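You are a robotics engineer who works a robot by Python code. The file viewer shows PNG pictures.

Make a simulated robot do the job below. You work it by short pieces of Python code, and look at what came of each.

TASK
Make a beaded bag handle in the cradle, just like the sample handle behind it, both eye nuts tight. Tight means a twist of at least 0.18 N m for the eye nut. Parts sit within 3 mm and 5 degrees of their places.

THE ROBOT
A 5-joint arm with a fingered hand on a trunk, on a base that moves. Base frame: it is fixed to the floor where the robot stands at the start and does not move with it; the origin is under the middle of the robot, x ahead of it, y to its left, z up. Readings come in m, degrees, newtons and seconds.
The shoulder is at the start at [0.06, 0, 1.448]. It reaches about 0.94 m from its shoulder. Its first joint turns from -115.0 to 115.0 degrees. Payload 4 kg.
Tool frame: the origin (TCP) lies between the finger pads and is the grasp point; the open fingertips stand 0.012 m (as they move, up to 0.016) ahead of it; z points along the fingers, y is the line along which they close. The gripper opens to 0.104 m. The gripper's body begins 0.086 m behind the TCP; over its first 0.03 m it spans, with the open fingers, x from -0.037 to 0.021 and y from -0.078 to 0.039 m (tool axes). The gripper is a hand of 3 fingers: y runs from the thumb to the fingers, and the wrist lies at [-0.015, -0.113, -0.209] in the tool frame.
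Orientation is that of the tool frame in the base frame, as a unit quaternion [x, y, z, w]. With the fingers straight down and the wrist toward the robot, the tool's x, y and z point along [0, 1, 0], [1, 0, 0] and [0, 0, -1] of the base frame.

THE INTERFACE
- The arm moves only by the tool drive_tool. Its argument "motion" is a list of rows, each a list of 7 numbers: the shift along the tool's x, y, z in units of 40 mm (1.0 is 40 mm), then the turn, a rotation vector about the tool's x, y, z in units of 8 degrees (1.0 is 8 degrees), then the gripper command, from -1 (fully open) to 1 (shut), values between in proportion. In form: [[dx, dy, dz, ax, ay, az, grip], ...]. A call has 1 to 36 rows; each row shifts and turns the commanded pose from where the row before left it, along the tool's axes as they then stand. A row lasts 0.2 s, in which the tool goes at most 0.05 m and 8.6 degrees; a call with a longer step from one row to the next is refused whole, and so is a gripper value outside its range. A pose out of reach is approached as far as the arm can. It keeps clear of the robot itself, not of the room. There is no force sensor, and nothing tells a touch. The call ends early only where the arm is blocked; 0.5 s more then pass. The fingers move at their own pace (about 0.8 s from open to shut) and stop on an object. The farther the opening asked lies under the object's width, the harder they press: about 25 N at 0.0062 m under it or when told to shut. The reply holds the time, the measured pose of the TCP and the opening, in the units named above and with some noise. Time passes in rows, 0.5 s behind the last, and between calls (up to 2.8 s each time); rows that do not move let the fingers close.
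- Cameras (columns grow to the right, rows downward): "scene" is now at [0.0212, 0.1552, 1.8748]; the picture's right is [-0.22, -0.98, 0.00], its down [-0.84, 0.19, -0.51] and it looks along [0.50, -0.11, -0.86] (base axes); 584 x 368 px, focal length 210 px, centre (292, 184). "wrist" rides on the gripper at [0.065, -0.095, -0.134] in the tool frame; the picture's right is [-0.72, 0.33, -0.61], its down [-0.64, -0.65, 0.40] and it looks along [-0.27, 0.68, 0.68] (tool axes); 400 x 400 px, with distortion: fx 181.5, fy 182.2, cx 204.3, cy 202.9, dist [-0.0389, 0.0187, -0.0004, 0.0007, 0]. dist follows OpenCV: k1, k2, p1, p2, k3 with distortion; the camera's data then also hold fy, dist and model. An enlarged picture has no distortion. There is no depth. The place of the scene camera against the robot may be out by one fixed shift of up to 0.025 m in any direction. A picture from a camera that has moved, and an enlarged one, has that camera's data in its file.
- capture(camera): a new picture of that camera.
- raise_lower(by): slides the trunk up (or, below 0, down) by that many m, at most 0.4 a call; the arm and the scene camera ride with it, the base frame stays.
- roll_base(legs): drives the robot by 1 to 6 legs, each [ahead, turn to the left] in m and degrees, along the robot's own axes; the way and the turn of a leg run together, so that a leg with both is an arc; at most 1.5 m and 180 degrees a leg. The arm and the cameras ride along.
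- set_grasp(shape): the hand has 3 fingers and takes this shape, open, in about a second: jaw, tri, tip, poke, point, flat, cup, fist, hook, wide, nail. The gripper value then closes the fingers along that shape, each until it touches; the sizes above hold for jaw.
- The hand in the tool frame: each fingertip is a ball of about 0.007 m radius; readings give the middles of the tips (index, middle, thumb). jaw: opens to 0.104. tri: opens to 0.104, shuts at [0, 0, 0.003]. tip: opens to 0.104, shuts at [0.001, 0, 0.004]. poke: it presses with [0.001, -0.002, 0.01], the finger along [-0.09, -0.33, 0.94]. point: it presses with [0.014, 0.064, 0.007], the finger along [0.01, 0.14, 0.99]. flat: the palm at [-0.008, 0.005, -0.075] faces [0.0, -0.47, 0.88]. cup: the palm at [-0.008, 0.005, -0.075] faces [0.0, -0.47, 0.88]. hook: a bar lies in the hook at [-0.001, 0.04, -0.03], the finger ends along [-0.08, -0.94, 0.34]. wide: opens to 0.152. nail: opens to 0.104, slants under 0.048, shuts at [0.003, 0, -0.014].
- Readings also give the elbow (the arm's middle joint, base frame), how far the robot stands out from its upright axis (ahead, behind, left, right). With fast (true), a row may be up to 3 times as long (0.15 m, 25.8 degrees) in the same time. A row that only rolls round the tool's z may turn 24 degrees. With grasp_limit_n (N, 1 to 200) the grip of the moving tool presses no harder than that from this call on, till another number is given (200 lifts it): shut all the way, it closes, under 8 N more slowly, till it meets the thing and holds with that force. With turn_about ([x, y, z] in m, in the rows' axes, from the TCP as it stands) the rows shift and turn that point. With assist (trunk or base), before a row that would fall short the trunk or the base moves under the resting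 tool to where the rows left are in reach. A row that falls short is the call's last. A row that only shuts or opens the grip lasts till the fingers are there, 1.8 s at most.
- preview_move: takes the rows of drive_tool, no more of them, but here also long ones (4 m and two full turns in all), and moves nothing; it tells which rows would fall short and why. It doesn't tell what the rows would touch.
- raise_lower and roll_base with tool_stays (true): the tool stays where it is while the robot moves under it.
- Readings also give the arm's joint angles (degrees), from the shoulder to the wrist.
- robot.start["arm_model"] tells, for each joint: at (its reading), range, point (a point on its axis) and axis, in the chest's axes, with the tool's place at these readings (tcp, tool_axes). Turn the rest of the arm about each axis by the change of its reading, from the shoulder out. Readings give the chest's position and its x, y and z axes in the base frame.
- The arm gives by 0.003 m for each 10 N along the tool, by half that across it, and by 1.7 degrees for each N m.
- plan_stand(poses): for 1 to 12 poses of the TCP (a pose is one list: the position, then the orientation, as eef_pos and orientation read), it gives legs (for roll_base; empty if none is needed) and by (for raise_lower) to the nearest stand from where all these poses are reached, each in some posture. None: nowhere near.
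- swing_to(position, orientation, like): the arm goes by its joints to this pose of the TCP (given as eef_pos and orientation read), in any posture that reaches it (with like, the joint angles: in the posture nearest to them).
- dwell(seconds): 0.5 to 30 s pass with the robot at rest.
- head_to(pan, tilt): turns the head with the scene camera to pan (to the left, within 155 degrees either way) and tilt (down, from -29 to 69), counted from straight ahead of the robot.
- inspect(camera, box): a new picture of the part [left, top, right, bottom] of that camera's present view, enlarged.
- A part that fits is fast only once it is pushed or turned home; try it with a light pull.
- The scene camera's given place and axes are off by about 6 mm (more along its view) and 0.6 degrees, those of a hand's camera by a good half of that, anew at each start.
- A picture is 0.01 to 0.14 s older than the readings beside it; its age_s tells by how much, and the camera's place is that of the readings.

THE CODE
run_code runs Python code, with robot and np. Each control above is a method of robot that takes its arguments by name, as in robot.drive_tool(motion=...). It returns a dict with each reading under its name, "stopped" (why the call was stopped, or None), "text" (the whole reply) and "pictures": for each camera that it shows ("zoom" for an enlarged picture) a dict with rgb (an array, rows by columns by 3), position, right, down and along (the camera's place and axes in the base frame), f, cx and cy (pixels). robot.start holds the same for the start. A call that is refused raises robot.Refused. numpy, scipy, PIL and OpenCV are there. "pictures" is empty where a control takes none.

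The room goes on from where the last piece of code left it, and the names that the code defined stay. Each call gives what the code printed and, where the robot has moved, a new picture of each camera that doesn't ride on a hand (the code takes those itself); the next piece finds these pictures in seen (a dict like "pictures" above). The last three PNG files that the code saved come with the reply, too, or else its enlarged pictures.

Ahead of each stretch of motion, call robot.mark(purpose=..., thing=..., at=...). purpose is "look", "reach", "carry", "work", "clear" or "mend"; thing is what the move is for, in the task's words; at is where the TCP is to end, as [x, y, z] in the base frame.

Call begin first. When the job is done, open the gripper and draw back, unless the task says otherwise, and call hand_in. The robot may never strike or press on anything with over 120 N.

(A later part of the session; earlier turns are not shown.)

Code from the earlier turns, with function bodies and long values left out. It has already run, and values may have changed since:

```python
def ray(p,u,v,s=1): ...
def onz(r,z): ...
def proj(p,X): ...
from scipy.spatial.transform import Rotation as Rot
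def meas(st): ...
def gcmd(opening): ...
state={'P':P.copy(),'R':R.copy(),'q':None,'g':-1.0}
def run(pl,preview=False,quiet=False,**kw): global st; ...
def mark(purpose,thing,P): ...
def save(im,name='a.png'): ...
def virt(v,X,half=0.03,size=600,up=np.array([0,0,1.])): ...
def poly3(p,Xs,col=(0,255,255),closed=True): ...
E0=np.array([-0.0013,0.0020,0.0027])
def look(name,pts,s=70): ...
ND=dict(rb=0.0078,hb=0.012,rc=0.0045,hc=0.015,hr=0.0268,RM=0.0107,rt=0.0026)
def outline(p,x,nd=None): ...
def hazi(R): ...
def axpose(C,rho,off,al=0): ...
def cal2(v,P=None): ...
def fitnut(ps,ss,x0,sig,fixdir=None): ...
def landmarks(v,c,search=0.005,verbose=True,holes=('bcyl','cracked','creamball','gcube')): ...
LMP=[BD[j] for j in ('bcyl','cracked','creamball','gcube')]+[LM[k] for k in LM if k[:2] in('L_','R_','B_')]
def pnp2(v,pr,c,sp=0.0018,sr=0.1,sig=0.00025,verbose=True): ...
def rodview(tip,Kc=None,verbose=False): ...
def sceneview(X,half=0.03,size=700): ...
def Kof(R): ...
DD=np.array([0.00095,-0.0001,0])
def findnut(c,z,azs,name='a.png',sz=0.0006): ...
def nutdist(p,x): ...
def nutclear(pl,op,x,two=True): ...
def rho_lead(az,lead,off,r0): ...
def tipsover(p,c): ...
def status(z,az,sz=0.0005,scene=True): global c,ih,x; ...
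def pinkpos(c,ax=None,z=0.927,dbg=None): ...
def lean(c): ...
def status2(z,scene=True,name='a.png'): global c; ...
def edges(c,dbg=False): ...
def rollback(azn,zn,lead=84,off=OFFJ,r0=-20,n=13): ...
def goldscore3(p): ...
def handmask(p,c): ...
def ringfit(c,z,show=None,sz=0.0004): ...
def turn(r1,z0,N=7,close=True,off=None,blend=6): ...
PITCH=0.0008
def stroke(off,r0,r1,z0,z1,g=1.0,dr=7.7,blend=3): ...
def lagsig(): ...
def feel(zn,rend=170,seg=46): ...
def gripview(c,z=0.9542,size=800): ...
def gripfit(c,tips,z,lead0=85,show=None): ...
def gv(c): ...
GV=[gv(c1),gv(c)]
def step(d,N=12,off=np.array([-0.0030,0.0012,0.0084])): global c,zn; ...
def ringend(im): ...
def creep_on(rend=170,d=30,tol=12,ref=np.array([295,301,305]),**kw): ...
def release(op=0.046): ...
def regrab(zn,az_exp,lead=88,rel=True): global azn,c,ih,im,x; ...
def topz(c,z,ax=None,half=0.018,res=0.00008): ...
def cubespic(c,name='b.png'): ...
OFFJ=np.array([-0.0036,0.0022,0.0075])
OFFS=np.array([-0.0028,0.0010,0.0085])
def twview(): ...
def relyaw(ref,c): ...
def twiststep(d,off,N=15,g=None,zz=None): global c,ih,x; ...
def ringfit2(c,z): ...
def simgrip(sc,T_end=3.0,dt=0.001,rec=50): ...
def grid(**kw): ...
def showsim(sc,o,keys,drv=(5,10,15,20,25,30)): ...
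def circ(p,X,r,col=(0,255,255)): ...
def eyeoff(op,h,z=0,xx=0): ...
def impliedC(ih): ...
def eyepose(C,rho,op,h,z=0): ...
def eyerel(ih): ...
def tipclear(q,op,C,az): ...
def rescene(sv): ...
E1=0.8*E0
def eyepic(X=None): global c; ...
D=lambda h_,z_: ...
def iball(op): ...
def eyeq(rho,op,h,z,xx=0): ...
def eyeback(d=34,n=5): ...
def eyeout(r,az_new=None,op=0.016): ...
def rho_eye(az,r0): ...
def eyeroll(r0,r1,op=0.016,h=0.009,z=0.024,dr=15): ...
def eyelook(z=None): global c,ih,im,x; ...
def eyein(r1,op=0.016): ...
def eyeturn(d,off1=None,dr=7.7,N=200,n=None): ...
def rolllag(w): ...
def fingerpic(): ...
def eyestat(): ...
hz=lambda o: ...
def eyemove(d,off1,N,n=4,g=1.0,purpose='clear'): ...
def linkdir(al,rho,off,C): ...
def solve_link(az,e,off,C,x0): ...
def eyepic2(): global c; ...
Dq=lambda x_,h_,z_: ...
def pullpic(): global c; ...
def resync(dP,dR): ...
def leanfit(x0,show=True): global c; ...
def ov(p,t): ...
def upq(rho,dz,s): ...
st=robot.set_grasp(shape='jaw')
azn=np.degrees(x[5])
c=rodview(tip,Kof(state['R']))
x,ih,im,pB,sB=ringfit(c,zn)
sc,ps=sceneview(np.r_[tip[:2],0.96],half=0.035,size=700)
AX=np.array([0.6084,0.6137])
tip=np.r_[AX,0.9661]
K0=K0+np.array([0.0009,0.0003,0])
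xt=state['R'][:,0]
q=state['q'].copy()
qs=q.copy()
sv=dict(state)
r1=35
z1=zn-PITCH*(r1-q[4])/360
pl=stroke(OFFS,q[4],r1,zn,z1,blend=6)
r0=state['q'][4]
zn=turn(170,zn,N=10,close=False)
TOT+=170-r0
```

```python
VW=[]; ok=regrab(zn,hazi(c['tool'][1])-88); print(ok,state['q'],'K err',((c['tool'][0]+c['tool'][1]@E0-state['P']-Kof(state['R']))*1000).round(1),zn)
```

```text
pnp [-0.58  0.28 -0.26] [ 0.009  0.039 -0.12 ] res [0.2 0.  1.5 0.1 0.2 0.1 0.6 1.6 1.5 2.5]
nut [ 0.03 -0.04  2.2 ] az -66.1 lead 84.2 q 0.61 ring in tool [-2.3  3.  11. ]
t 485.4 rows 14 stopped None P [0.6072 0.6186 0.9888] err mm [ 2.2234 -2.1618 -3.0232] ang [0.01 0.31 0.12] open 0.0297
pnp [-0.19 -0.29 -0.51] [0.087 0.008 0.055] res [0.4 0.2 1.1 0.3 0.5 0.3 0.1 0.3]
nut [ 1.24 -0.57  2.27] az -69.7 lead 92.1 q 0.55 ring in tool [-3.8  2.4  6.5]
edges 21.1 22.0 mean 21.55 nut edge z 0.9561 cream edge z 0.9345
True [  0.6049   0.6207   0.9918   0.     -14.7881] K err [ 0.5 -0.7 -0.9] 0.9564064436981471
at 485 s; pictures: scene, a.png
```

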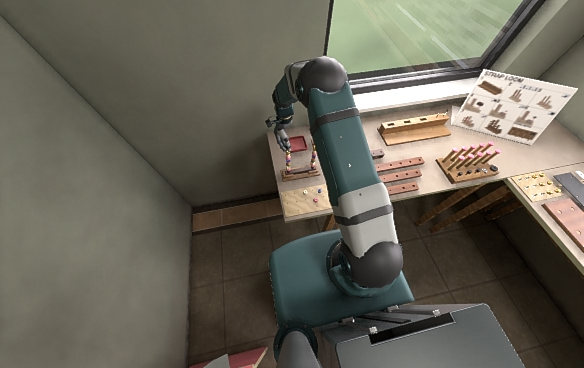

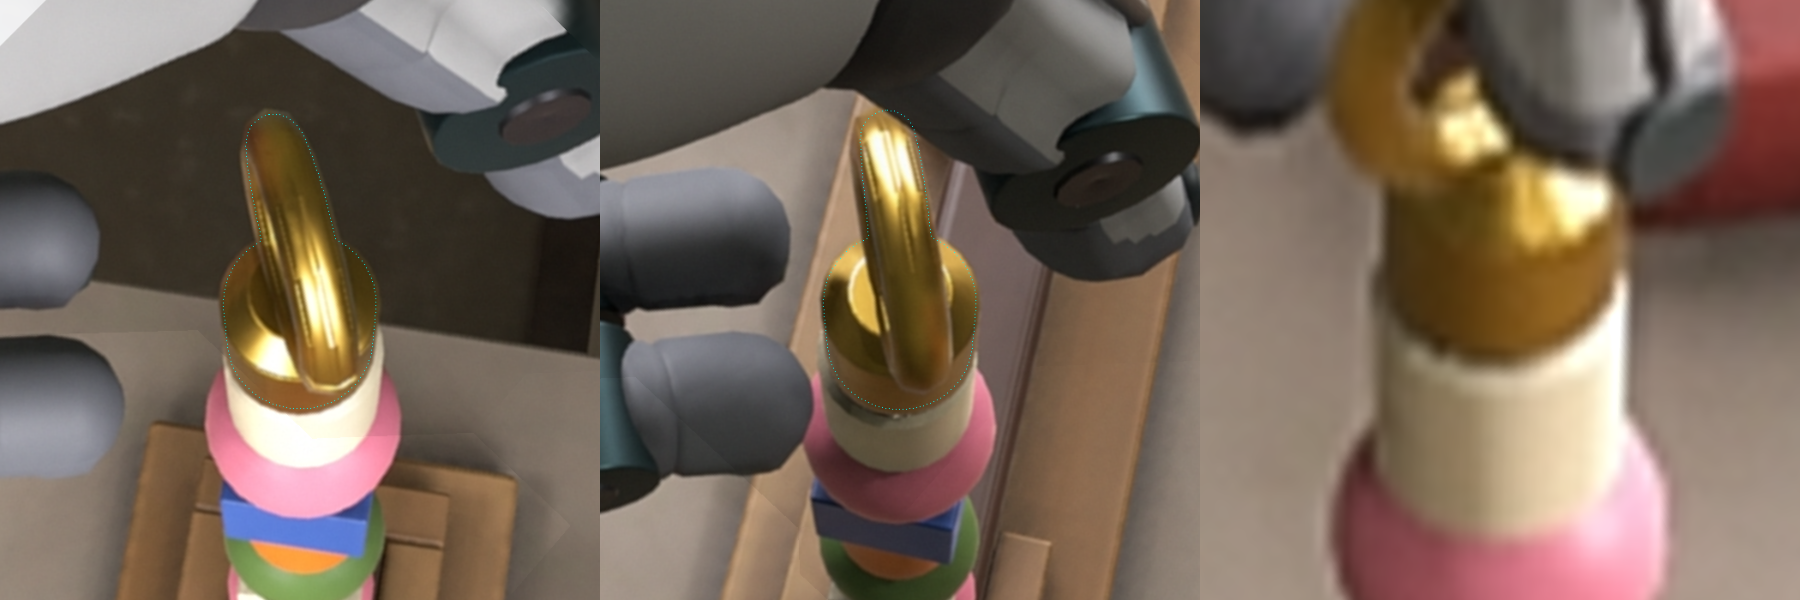

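```python
AX=np.array([0.6089,0.6135]); tip=np.r_[AX,0.9661]; PINK0=AX.copy()
AZ=[18.4,-248.0]
def cycle(N=10,r1=170,off=None):
    global zn,c,ok
    r0=state['q'][4]; zn=turn(r1,zn,N=N,off=off)
    c=rodview(tip,Kof(state['R'])); print('held: tips',st['fingertips'],st['opening'],'lean',(lean(c)*1000).round(1)); GV.append(gv(c))
    ok=regrab(zn,hazi(c['tool'][1])-85)
    if ok:
        a=0.5*(azn+np.degrees(x[5])+180*np.round((azn-np.degrees(x[5]))/180)); a+=180*np.round((AZ[-1]-(r1-r0)-a)/180); AZ.append(a); print('total',round(AZ[0]-AZ[-1],1),'rho',round(state['q'][4],1),'zn',round(zn,4))
    return ok
cycle()
```

```text
t 491.5 rows 25 stopped None P [0.6027 0.6119 0.9893] err mm [ 2.4892 -2.6565 -2.189 ] ang [-0.15  0.44 -0.19] open 0.0052
pnp [0.08 0.57 0.19] [ 0.009  0.032 -0.072] res [0.1 0.1 1.5 0.2 0.2 0.  0.4 1.7 1.3 2.5 0.6]
held: tips [[0.0061, 0.0047, 0.0033], [-0.0108, 0.0095, 0.0041], [0.0004, -0.0131, 0.0035]] 0.0052 lean [ 2.9 -2.2]
pnp [-0.51  0.67 -0.03] [ 0.032  0.06  -0.069] res [0.1 0.1 1.5 0.1 0.2 0.  0.6 1.9 1.6 2.5 0.7]
nut [ 0.04 -0.39  1.73] az -67.3 lead 85.4 q 0.6 ring in tool [-1.6  3.7 10.9]
t 496.5 rows 14 stopped None P [0.6087 0.6176 0.9894] err mm [ 3.1462 -2.9138 -2.0126] ang [-0.11  0.2   0.03] open 0.0279
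pnp [-0.12  0.17 -0.47] [0.107 0.007 0.011] res [0.4 0.2 1.6 0.3 0.6 0.1 0.1 0.2]
nut [ 0.83 -1.09  1.9 ] az -69.3 lead 90.2 q 0.54 ring in tool [-4.3  1.8  7.3]
edges 21.3 21.5 mean 21.4 nut edge z 0.9559 cream edge z 0.9345
total 446.7 rho -13.7 zn 0.956
at 496 s; pictures: scene, a.png
```

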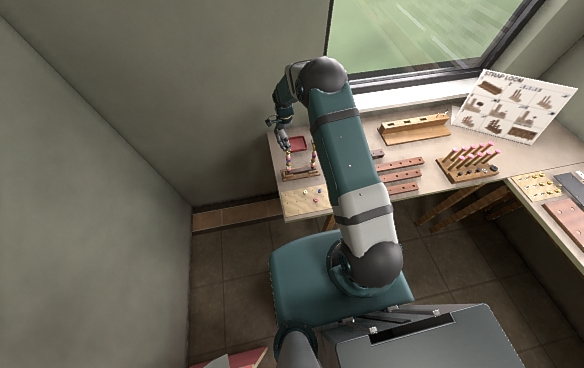

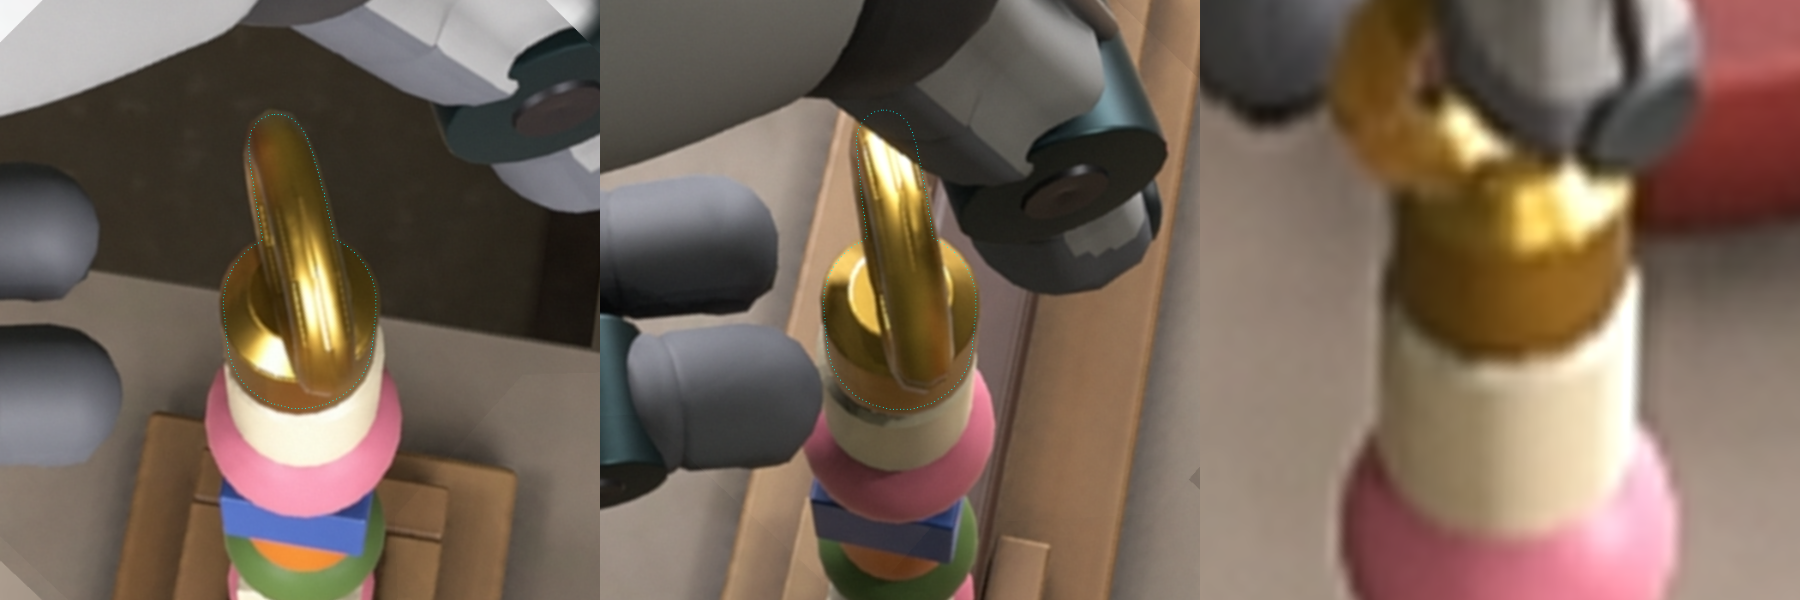

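```python
AX=np.array([0.6092,0.6130]); tip=np.r_[AX,0.9661]; PINK0=AX.copy()
cycle()
```

```text
t 502.6 rows 25 stopped None P [0.6019 0.6111 0.9906] err mm [ 1.3889 -2.9699 -0.4807] ang [-0.    0.23 -0.03] open 0.0052
pnp [-0.85  0.42  0.24] [ 0.032  0.082 -0.054] res [0.1 0.1 1.6 0.1 0.3 0.1 2.2 2.4]
held: tips [[0.0059, 0.006, 0.0031], [-0.0103, 0.0108, 0.0038], [-0.0003, -0.0122, 0.0034]] 0.0052 lean [ 0.  -0.9]
pnp [ 0.01  0.22 -0.06] [ 0.016  0.022 -0.054] res [0.2 0.1 1.6 0.1 0.3 0.1 1.2 0.4 1.8 1.3 2.4]
nut [-0.21  0.12  1.49] az -63.3 lead 81.3 q 0.6 ring in tool [-2.7  3.4 10.2]
t 507.6 rows 14 stopped None P [0.6084 0.6178 0.9883] err mm [ 2.8532 -2.3137 -2.7042] ang [-0.02  0.25  0.24] open 0.0267
pnp [ 0.18 -0.16 -0.47] [ 0.087 -0.015 -0.024] res [0.3 0.1 1.1 0.4 0.6 0.1 0.1 3. ]
nut [ 0.61 -0.08  1.41] az -65.0 lead 90.0 q 0.54 ring in tool [-2.9  1.8  7.1]
edges 20.7 20.7 mean 20.7 nut edge z 0.955 cream edge z 0.9343
total 622.6 rho -17.5 zn 0.9556
at 508 s; pictures: scene, a.png
```

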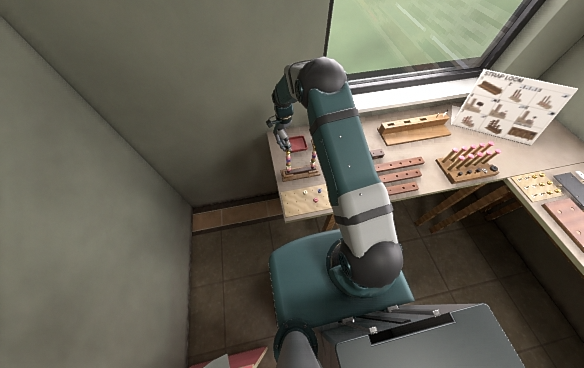

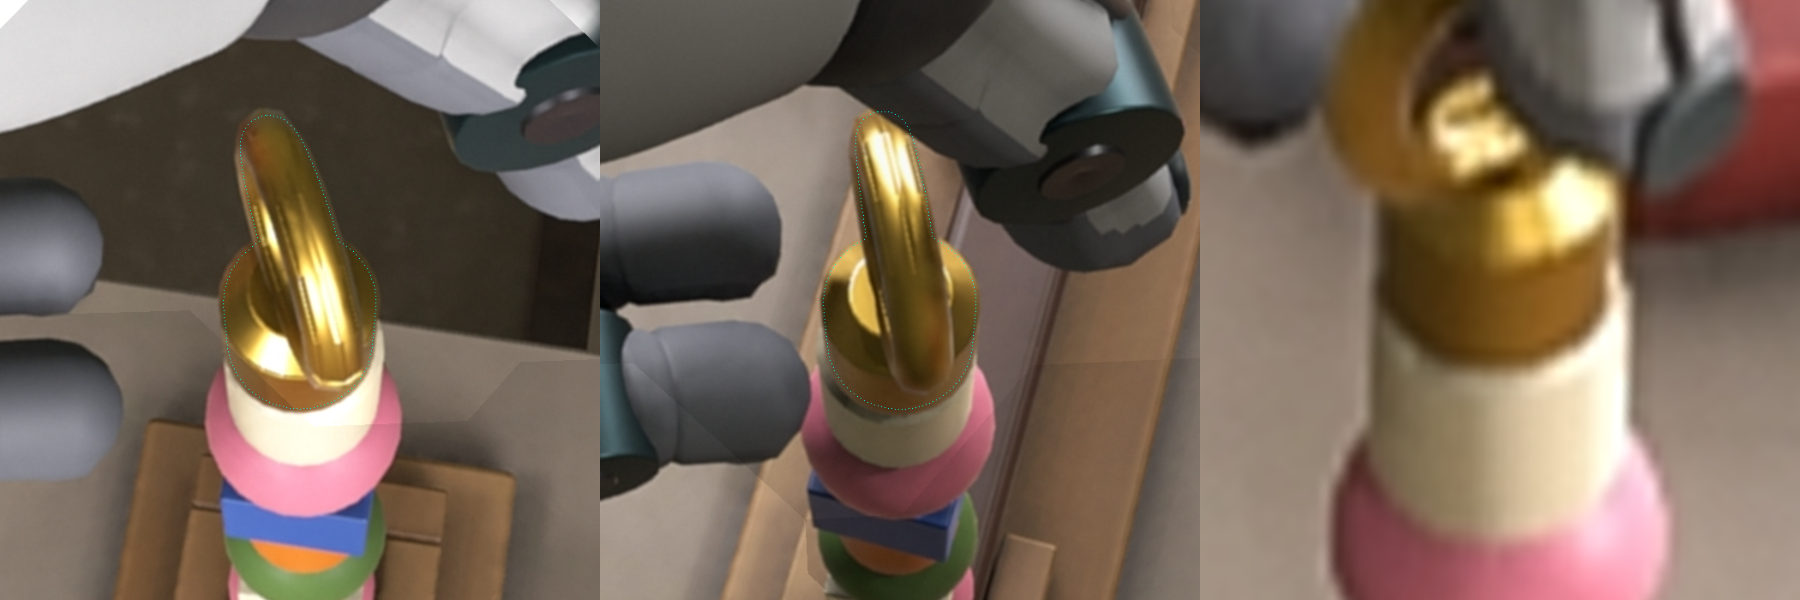

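```python
OFFJ=np.array([-0.0042,0.0022,0.0075])
def turn2(r1,z0,N,xw=-0.0044,off=None):
    off=OFFS if off is None else off
    q=state['q'].copy(); qs=q.copy(); d=ih['c'][0]-xw
    if abs(d)>0.0007: qs[:3]+=np.clip(d,-0.002,0.002)*state['R'][:,0]
    z1=z0-PITCH*(r1-q[4])/360; sv=dict(state); state['q']=qs.copy(); pl=stroke(off,q[4],r1,z0,z1,blend=6); state.update(sv)
    mark('work','left eye nut',pl[-1][0][:3]); run([(qs,1.0)]+pl,grasp_limit_n=N); return z1
def cycle(N=10,r1=170,off=None):
    global zn,c,ok
    r0=state['q'][4]; zn=turn2(r1,zn,N,off=off)
    c=rodview(tip,Kof(state['R'])); print('held: tips',st['fingertips'],st['opening'],'lean',(lean(c)*1000).round(1)); GV.append(gv(c))
    ok=regrab(zn,hazi(c['tool'][1])-84)
    if ok:
        a=0.5*(azn+np.degrees(x[5])+180*np.round((azn-np.degrees(x[5]))/180)); a+=180*np.round((AZ[-1]-(r1-r0)-a)/180); AZ.append(a); print('total',round(AZ[0]-AZ[-1],1),'rho',round(state['q'][4],1),'zn',round(zn,4))
    return ok
cycle()
```

```text
t 513.3 rows 26 stopped None P [0.6021 0.6124 0.9889] err mm [ 1.5817 -1.7039 -1.7641] ang [-0.01  0.5  -0.08] open 0.0053
pnp [-0.11  0.24  0.1 ] [0.022 0.049 0.01 ] res [0.2 0.2 1.6 0.1 0.4 0.1 0.4 1.9 2.1 2.4 0.6]
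held: tips [[0.0042, 0.0042, 0.0025], [-0.0123, 0.0118, 0.004], [0.0005, -0.0128, 0.0035]] 0.0053 lean [ 1.5 -1.7]
pnp [-0.53  0.23 -0.2 ] [-0.001  0.053 -0.131] res [0.1 0.  1.5 0.1 0.4 0.2 1.1 0.5 1.7 2.4 0.5]
nut [ 0.19 -0.21  0.99] az -60.2 lead 78.2 q 0.62 ring in tool [-2.1  3.2 10.4]
t 517.7 rows 14 stopped None P [0.6088 0.6187 0.9882] err mm [ 3.7206 -1.9988 -2.3877] ang [-0.11  0.35  0.16] open 0.0284
pnp [ 0.15 -0.11 -0.49] [ 0.083  0.017 -0.062] res [0.4 0.2 1.1 0.2 0.4 0.3 0.2 3.  0.3 0.2]
nut [ 0.79 -0.71  1.08] az -62.9 lead 91.2 q 0.53 ring in tool [-4.2  1.6  7.3]
edges 20.5 20.3 mean 20.4 nut edge z 0.955 cream edge z 0.9346
total 800.0 rho -20.3 zn 0.9552
at 518 s; pictures: scene, a.png
```

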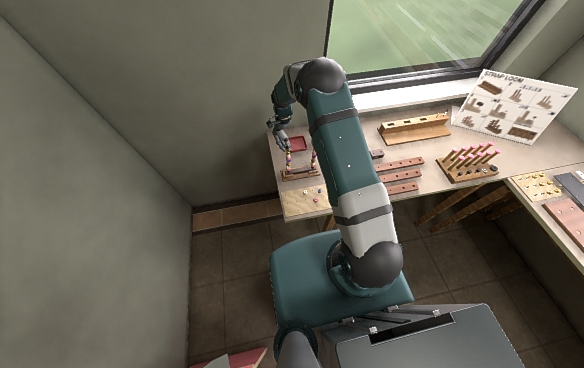

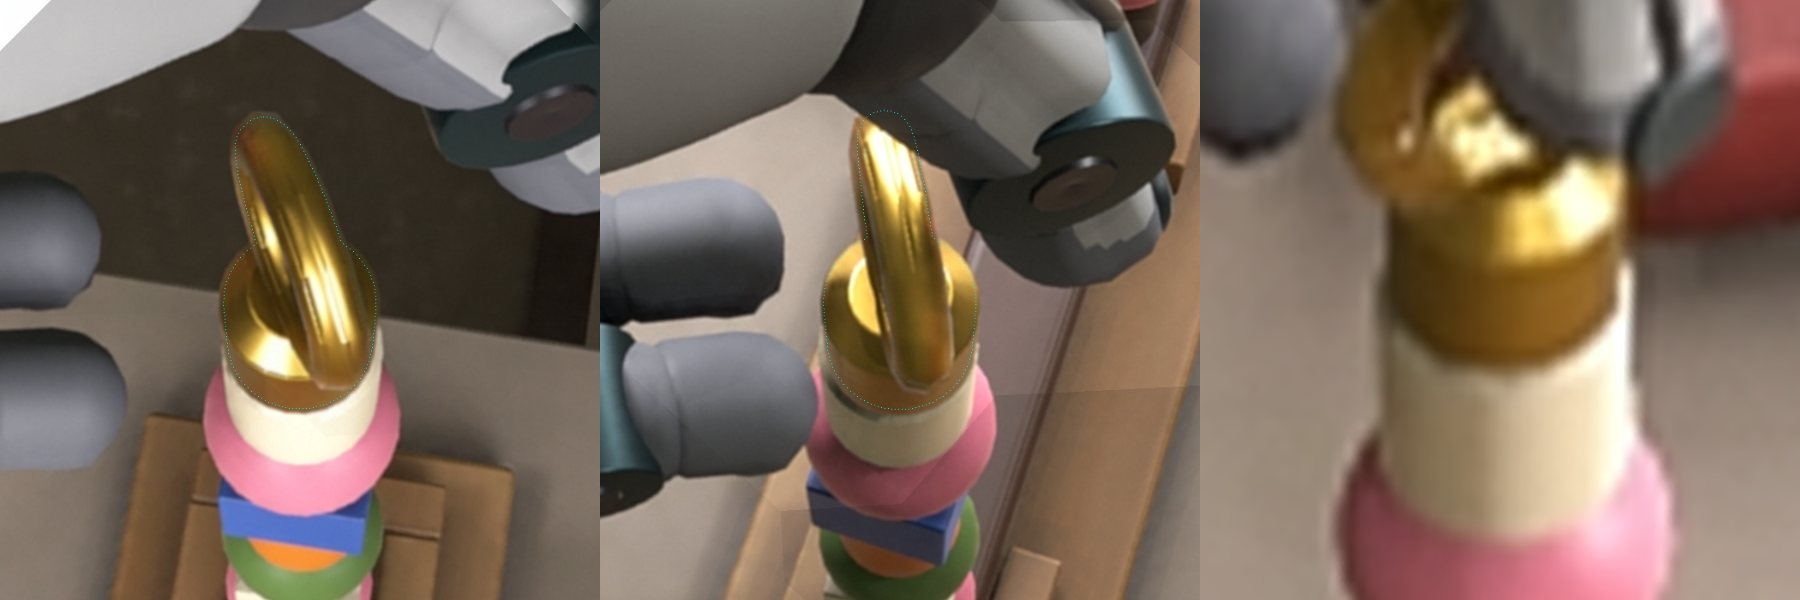

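```python
AX=np.array([0.6094,0.6128]); tip=np.r_[AX,0.9661]; PINK0=AX.copy(); ih['c'][0]=-0.0044
cycle(N=12)
```

```text
t 524.0 rows 26 stopped None P [0.6032 0.6115 0.9891] err mm [ 2.4656 -2.3813 -1.1413] ang [-0.06  0.37 -0.01] open 0.0048
pnp [-0.71  0.54  0.09] [ 0.036  0.063 -0.077] res [0.1 0.1 1.6 0.  0.  0.5 1.8 1.2 2.4]
held: tips [[0.0064, 0.0058, 0.0043], [-0.0108, 0.0097, 0.0043], [0.0, -0.0124, 0.0034]] 0.0048 lean [ 1.9 -0.4]
pnp [0.   0.09 0.18] [-0.005  0.029 -0.024] res [0.1 0.2 1.6 0.2 0.2 1.1 0.4 1.8 1.4 2.4]
nut [-0.3   0.35  0.58] az -67.8 lead 85.7 q 0.61 ring in tool [-3.   3.7 10.8]
t 528.4 rows 14 stopped None P [0.608  0.6179 0.9881] err mm [ 2.1755 -2.4415 -2.0648] ang [0.09 0.32 0.21] open 0.0287
pnp [ 0.02 -0.39 -0.63] [ 0.088 -0.019  0.007] res [0.3 0.1 1.1 0.6 0.6 0.1 0.1 3.1]
nut [0.5  0.3  0.55] az -71.4 lead 91.9 q 0.56 ring in tool [-3.   2.1  7. ]
edges 20.0 20.4 mean 20.2 nut edge z 0.9535 cream edge z 0.9333
total 988.0 rho -13.3 zn 0.9547
at 528 s; pictures: scene, a.png
```

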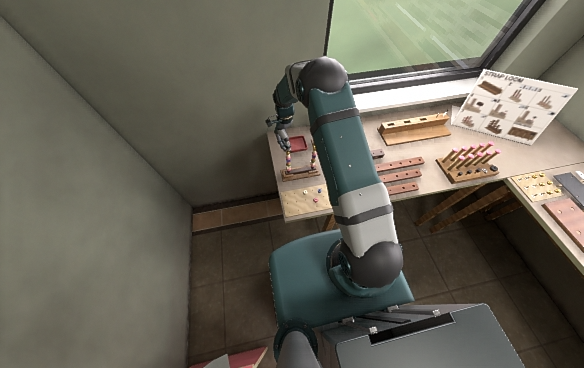

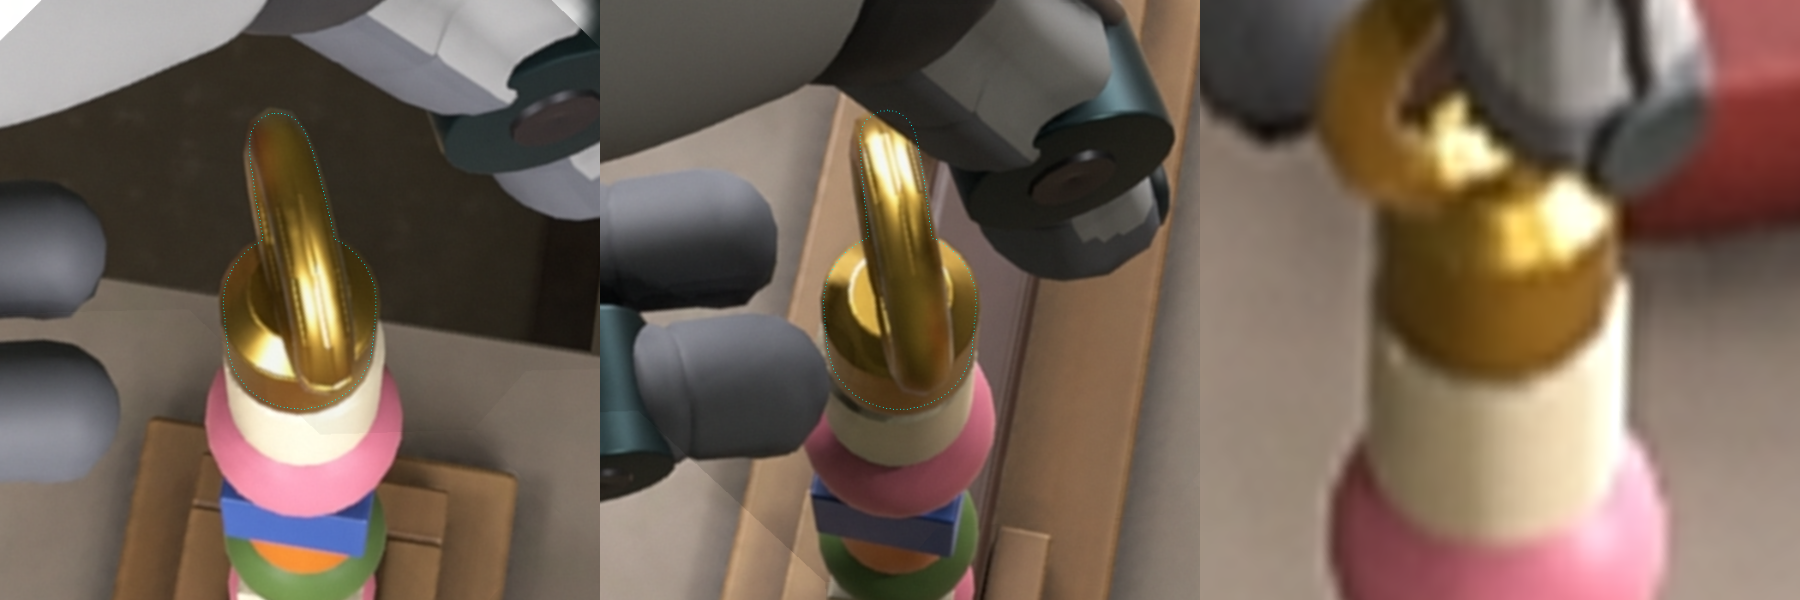

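```python
cycle(N=12)
```

```text
t 533.9 rows 25 stopped None P [0.6034 0.61   0.9887] err mm [ 2.7326 -3.8437 -1.134 ] ang [-0.06  0.17 -0.29] open 0.0016
pnp [-0.24  0.93  0.82] [0.029 0.085 0.011] res [0.1 0.1 1.6 0.2 0.2 0.1 1.  1.7 2.2 2.5 0.5]
held: tips [[0.0047, -0.0015, 0.001], [-0.0111, 0.0041, 0.0022], [-0.0016, -0.0048, 0.001]] 0.0016 lean [-2.3 -8.5]
pnp [-0.85  1.14  0.11] [ 0.057  0.061 -0.083] res [2.  3.1 0.  1.1 4.8 3.1]
nut [-0.16 -0.08 -0.09] az -82.3 lead 100.2 q -0.6 ring in tool [ 0.1  5.8 13.2]
ring not where expected
at 536 s; pictures: scene, a.png
```

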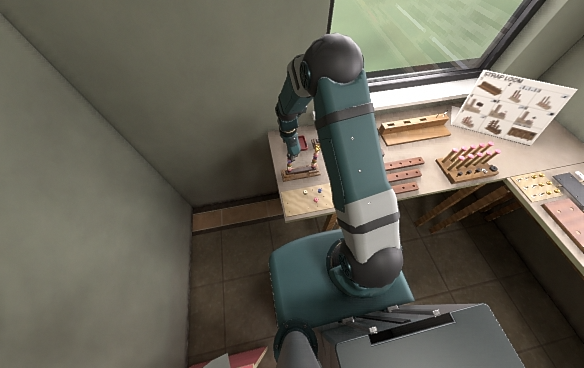

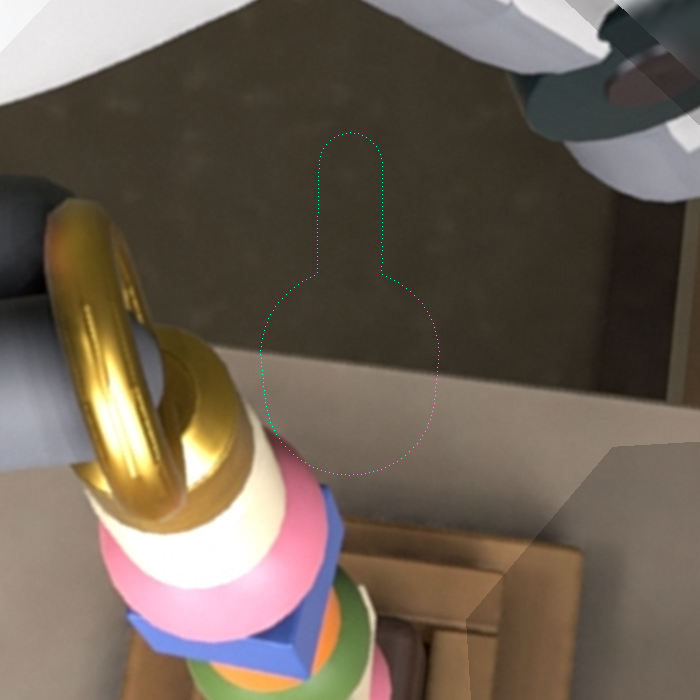

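```python
print(st['fingertips'],st['opening'],state['q'])
v=look('n',[tip+[-0.018,0,0.015],tip+[-0.018,0,-0.012],tip+[-0.035,0,0.01]]+LMP)
c=cal2(v,P=state['P']+Kof(state['R']))
p=virt(c,np.r_[AX,0.97]+[-0.018,-0.006,0],half=0.04,size=900); p['rgb']=np.ascontiguousarray(p['rgb'])
Pt,Rt=c['tool']; ft=np.array(st['fingertips'])+E0+E1
for k in (0,1,2): circ(p,Pt+Rt@ft[k],0.007,(255,0,255)); print(Pt+Rt@ft[k])
sc,ps=sceneview(np.r_[0.60,0.56,0.90],half=0.13,size=900)
save(np.hstack([p['rgb'],ps['rgb']]),'a.png')
save(np.hstack(GV[-3:]),'b.png')
```

```text
[[0.0037, 0.0248, 0.0001], [-0.0114, 0.0315, 0.0033], [0.0001, -0.0311, 0.0026]] 0.0461 [  0.6007   0.6139   0.9928   0.     170.    ]
[0.5883 0.6009 0.9723]
[0.5804 0.6142 0.9656]
[0.631  0.6185 1.004 ]
at 536 s; pictures: a.png, b.png
```

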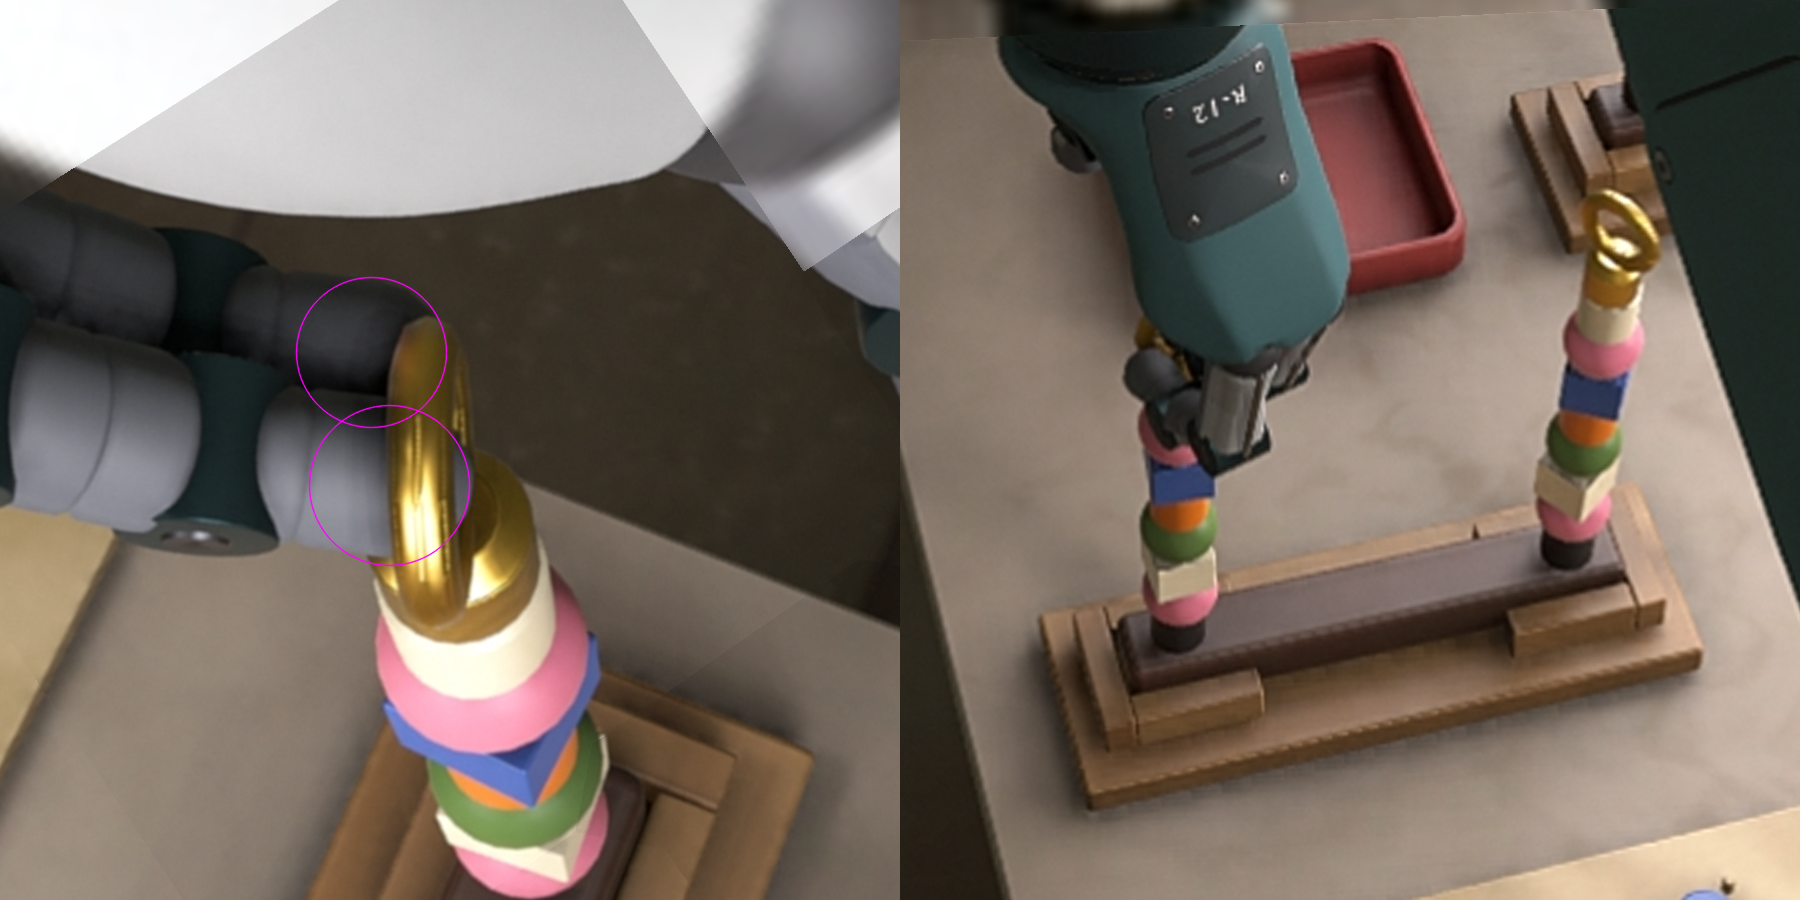

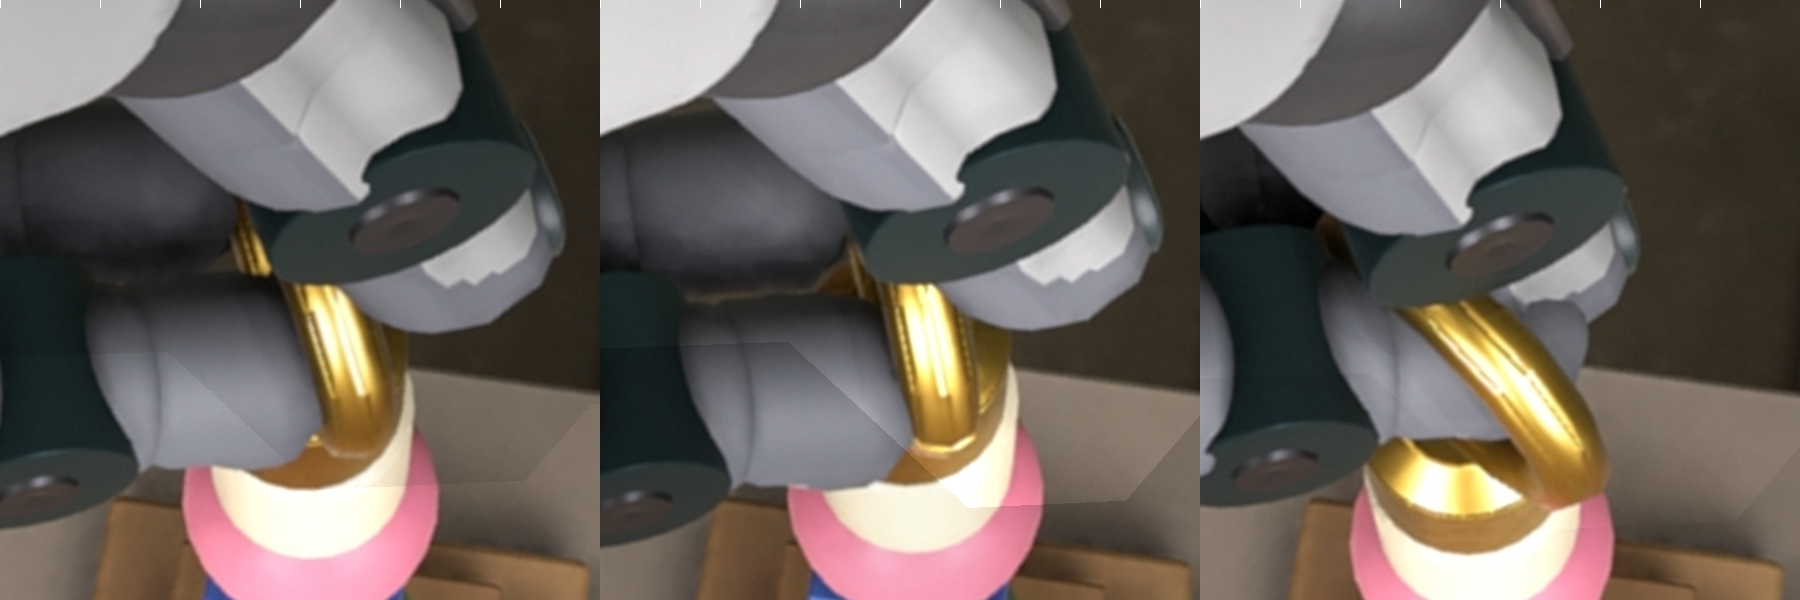

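```python
pr=landmarks(v,c,search=0.003,verbose=True)
```

```text
bcyl [ 2.9 -3.7  0. ]; cracked [-1.3 -3.1  0. ]; creamball [ 1.5 -2.9  0. ]; gcube [ 3.  -1.1  0. ]; L_fw_n [-2.4  2.9  0. ]; R_fw_n [-2.5 -2.8  0. ];
at 536 s; pictures: none, as the robot has not moved
```

```python
Pm,Rm=meas(st); print((Pm-state['P'])*1000,np.degrees(Rot.from_matrix(Rm@state['R'].T).as_rotvec()).round(2),st['joint angles'])
pr=landmarks(v,c,search=0.008,verbose=True); c2=pnp2(v,pr,c,sp=0.003,verbose=True)
print('K err',((c2['tool'][0]+c2['tool'][1]@E0-state['P']-Kof(state['R']))*1000).round(1),np.degrees(Rot.from_matrix(c2['tool'][1]@state['R'].T).as_rotvec()).round(2))
```

```text
[2.6771 3.0524 7.966 ] [-0.08 -0.09 -0.16] [-7.4, 43.0, 0.0, 101.0, 0.0, 36.0, 170.3]
bcyl [ 3.  -4.2  0. ]; cracked [ 4.5 -4.9  0. ]; creamball [ 3.6 -7.3  0. ]; gcube [ 3.  -1.1  0. ]; L_fw_f [-1.3 -6.8  0. ]; L_fw_n [-2.4  2.9  0. ]; L_nw_n [ 2.5 -6.9  0. ]; R_far_in [ 3.9 -3.7  0. ]; R_far_seam [ 0.6 -3.8  0. ]; R_fw_f [ 0.2 -4.5  0. ]; R_fw_n [-2.5 -2.8  0. ]; 
pnp [-0.44  5.02  5.97] [ 0.016  0.044 -0.033] res [0.1 0.6 2.1 1.3 2.  9.3 1.7 3.2 0.1 0.3 3.7]
K err [-0.5  5.1  6. ] [-0.19 -0.17 -0.18]
at 536 s; pictures: none, as the robot has not moved
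```

```python
c=cal2(v,P=state['P']+Kof(state['R'])+np.array([0,0.0058,0.0085])); pr=landmarks(v,c,search=0.003,verbose=True); c=pnp2(v,pr,c,sp=0.0015,verbose=True)
print('K err',((c['tool'][0]+c['tool'][1]@E0-state['P']-Kof(state['R']))*1000).round(1))
Pt,Rt=c['tool']; ft=np.array(st['fingertips'])+E0+E1; B=[Pt+Rt@f for f in ft]; print(np.array(B))
p=virt(c,B[0]+[0.004,0,-0.008],half=0.03,size=500); s=goldscore3(p)
res=[]
for z0 in (0.953,0.956):
  m0=np.array(onz(ray(p,*proj(p,B[0]+[0.004,0,-0.004])[0]),z0+0.025))
  for az in (-75,-60):
    x0=np.r_[m0[:2]+[0.003,0.001],z0,0.0,-0.1,np.radians(az)]
    x_,q_=fitnut([p],[s],x0,(.004,.004,.002,.05,.05,.2)); res.append((q_,x_)); print(round(q_,2),x_[:3],np.degrees(x_[3:]).round(1))
x=max(res,key=lambda a:a[0])[1]
p2=virt(c,B[0]+[0.004,0,-0.008],half=0.03,size=900); p2['rgb']=np.ascontiguousarray(outline(p2,x))
for b in B[:2]: circ(p2,b,0.007,(255,0,255))
sc,ps=sceneview(np.r_[0.595,0.605,0.94],half=0.06,size=900); ps['rgb']=np.ascontiguousarray(outline(ps,x)); poly3(ps,np.array([np.r_[AX,0.99],np.r_[AX,0.81]]))
for b in B[:2]: circ(ps,b,0.007,(255,0,255))
save(np.hstack([p2['rgb'],ps['rgb']]),'a.png')
```

```text
bcyl [-0.2  0.1  0. ]; cracked [0.2 0.1 0. ]; creamball [ 0.4 -1.4  0. ]; gcube [-0.1  0.9  0. ]; L_fw_f [-1.  0.  0.]; L_nw_n [ 1.8 -0.2  0. ]; R_far_in [-2.4  0.3  0. ]; R_far_seam [0.9 0.2 0. ]; R_fw_f [0.6 0.4 0. ]; R_fw_n [-2.5  2.2  0. ]; 
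pnp [ 0.57 -0.01  0.92] [-0.018  0.016 -0.014] res [0.2 0.2 1.6 0.3 0.5 2.2 1.9 1.4 1.1 2.8]
K err [0.5 5.7 9.4]
[[0.5888 0.6066 0.9817]
 [0.5809 0.6199 0.975 ]
 [0.6315 0.6243 1.0134]]
0.51 [0.5933 0.6118 0.9512] [  2.7  -4.8 -66.9]
0.54 [0.5934 0.6118 0.9511] [  2.7  -4.9 -66.9]
0.49 [0.5935 0.6111 0.9537] [  3.2  -4.3 -67. ]
0.52 [0.5935 0.6112 0.9533] [  3.1  -4.3 -66.9]
at 536 s; pictures: a.png
```

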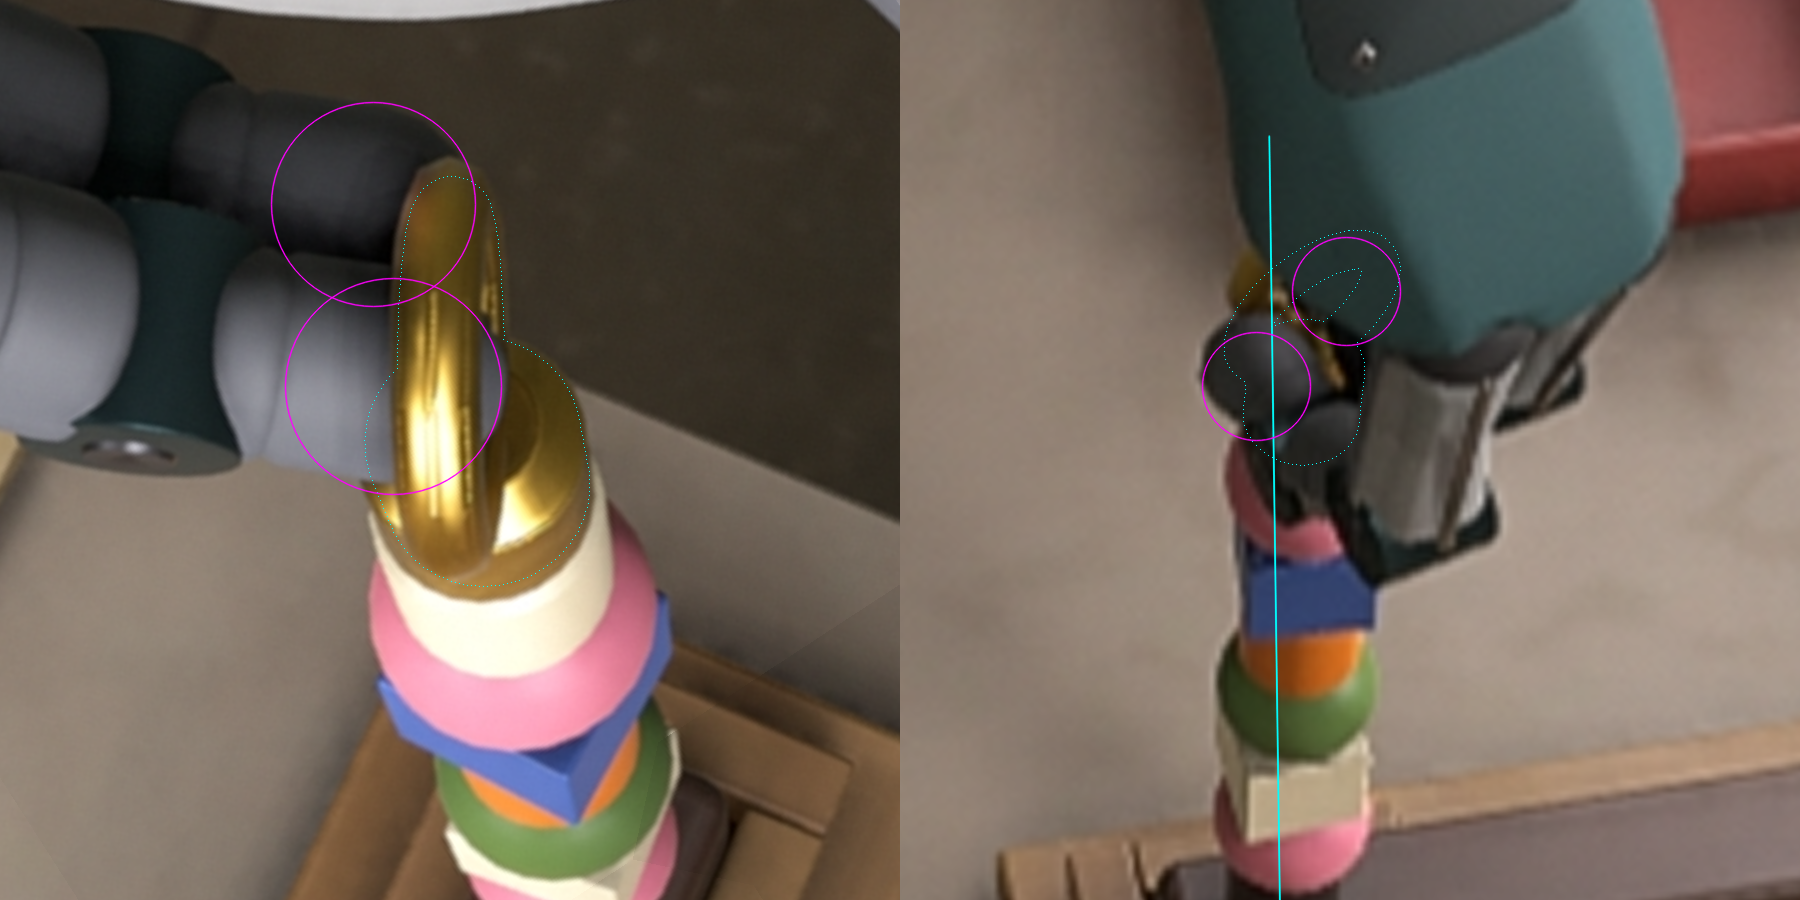

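```python
q=state['q'].copy(); g=state['g']
D=[(0.002,0.004,0.006),(0.006,0.0065,0.0095),(0.0095,0.008,0.0115),(0.011,0.0085,0.012)]
pl=[(q+np.r_[d,0,0],g) for d in D]
mark('mend','left eye nut',pl[-1][0][:3]); run(pl)
def stuckview():
    global c,v,B
    Pm,Rm=meas(st); dfl=Pm-state['P']-np.array([0.0025,-0.0025,-0.0015])
    v=look('n',[tip+[-0.008,0,0.015],tip+[-0.008,0,-0.012],tip+[-0.03,0,0.01]]+LMP)
    c=cal2(v,P=state['P']+Kof(state['R'])+dfl*0.9); c=pnp2(v,landmarks(v,c,search=0.003,verbose=False),c,sp=0.0015,verbose=True)
    Pt,Rt=c['tool']; ft=np.array(st['fingertips'])+E0+E1; B=[Pt+Rt@f for f in ft]
    print('K err',((Pt+Rt@E0-state['P']-Kof(state['R']))*1000).round(1),'tips',st['fingertips'],'index ball',B[0],'lean',(lean(c)*1000).round(1))
    p2=virt(c,np.r_[AX,0.972]+[-0.006,0,0],half=0.03,size=900); p2['rgb']=np.ascontiguousarray(outline(p2,np.r_[AX,zn,0,0,np.radians(-67)]))
    for b in B[:2]: circ(p2,b,0.007,(255,0,255))
    sc,ps=sceneview(np.r_[0.60,0.56,0.90],half=0.13,size=900); save(np.hstack([p2['rgb'],ps['rgb']]),'a.png')
stuckview()
```

```text
t 537.1 rows 4 stopped None P [0.614  0.6254 1.0093] err mm [2.2818 2.9845 4.466 ] ang [-0.15  0.24 -0.61] open 0.0473
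pnp [0.14 0.26 2.02] [-0.04   0.08  -0.121] res [0.1 0.2 1.6 0.2 0.2 0.3 1.4 1.8 2.6]
K err [-0.2  5.1  7.4] tips [[0.0077, 0.0346, 0.004], [-0.0099, 0.0277, 0.004], [0.0001, -0.0311, 0.0026]] index ball [0.595  0.6088 0.9828] lean [-11.4  -4.9]
at 537 s; pictures: scene, a.png
```

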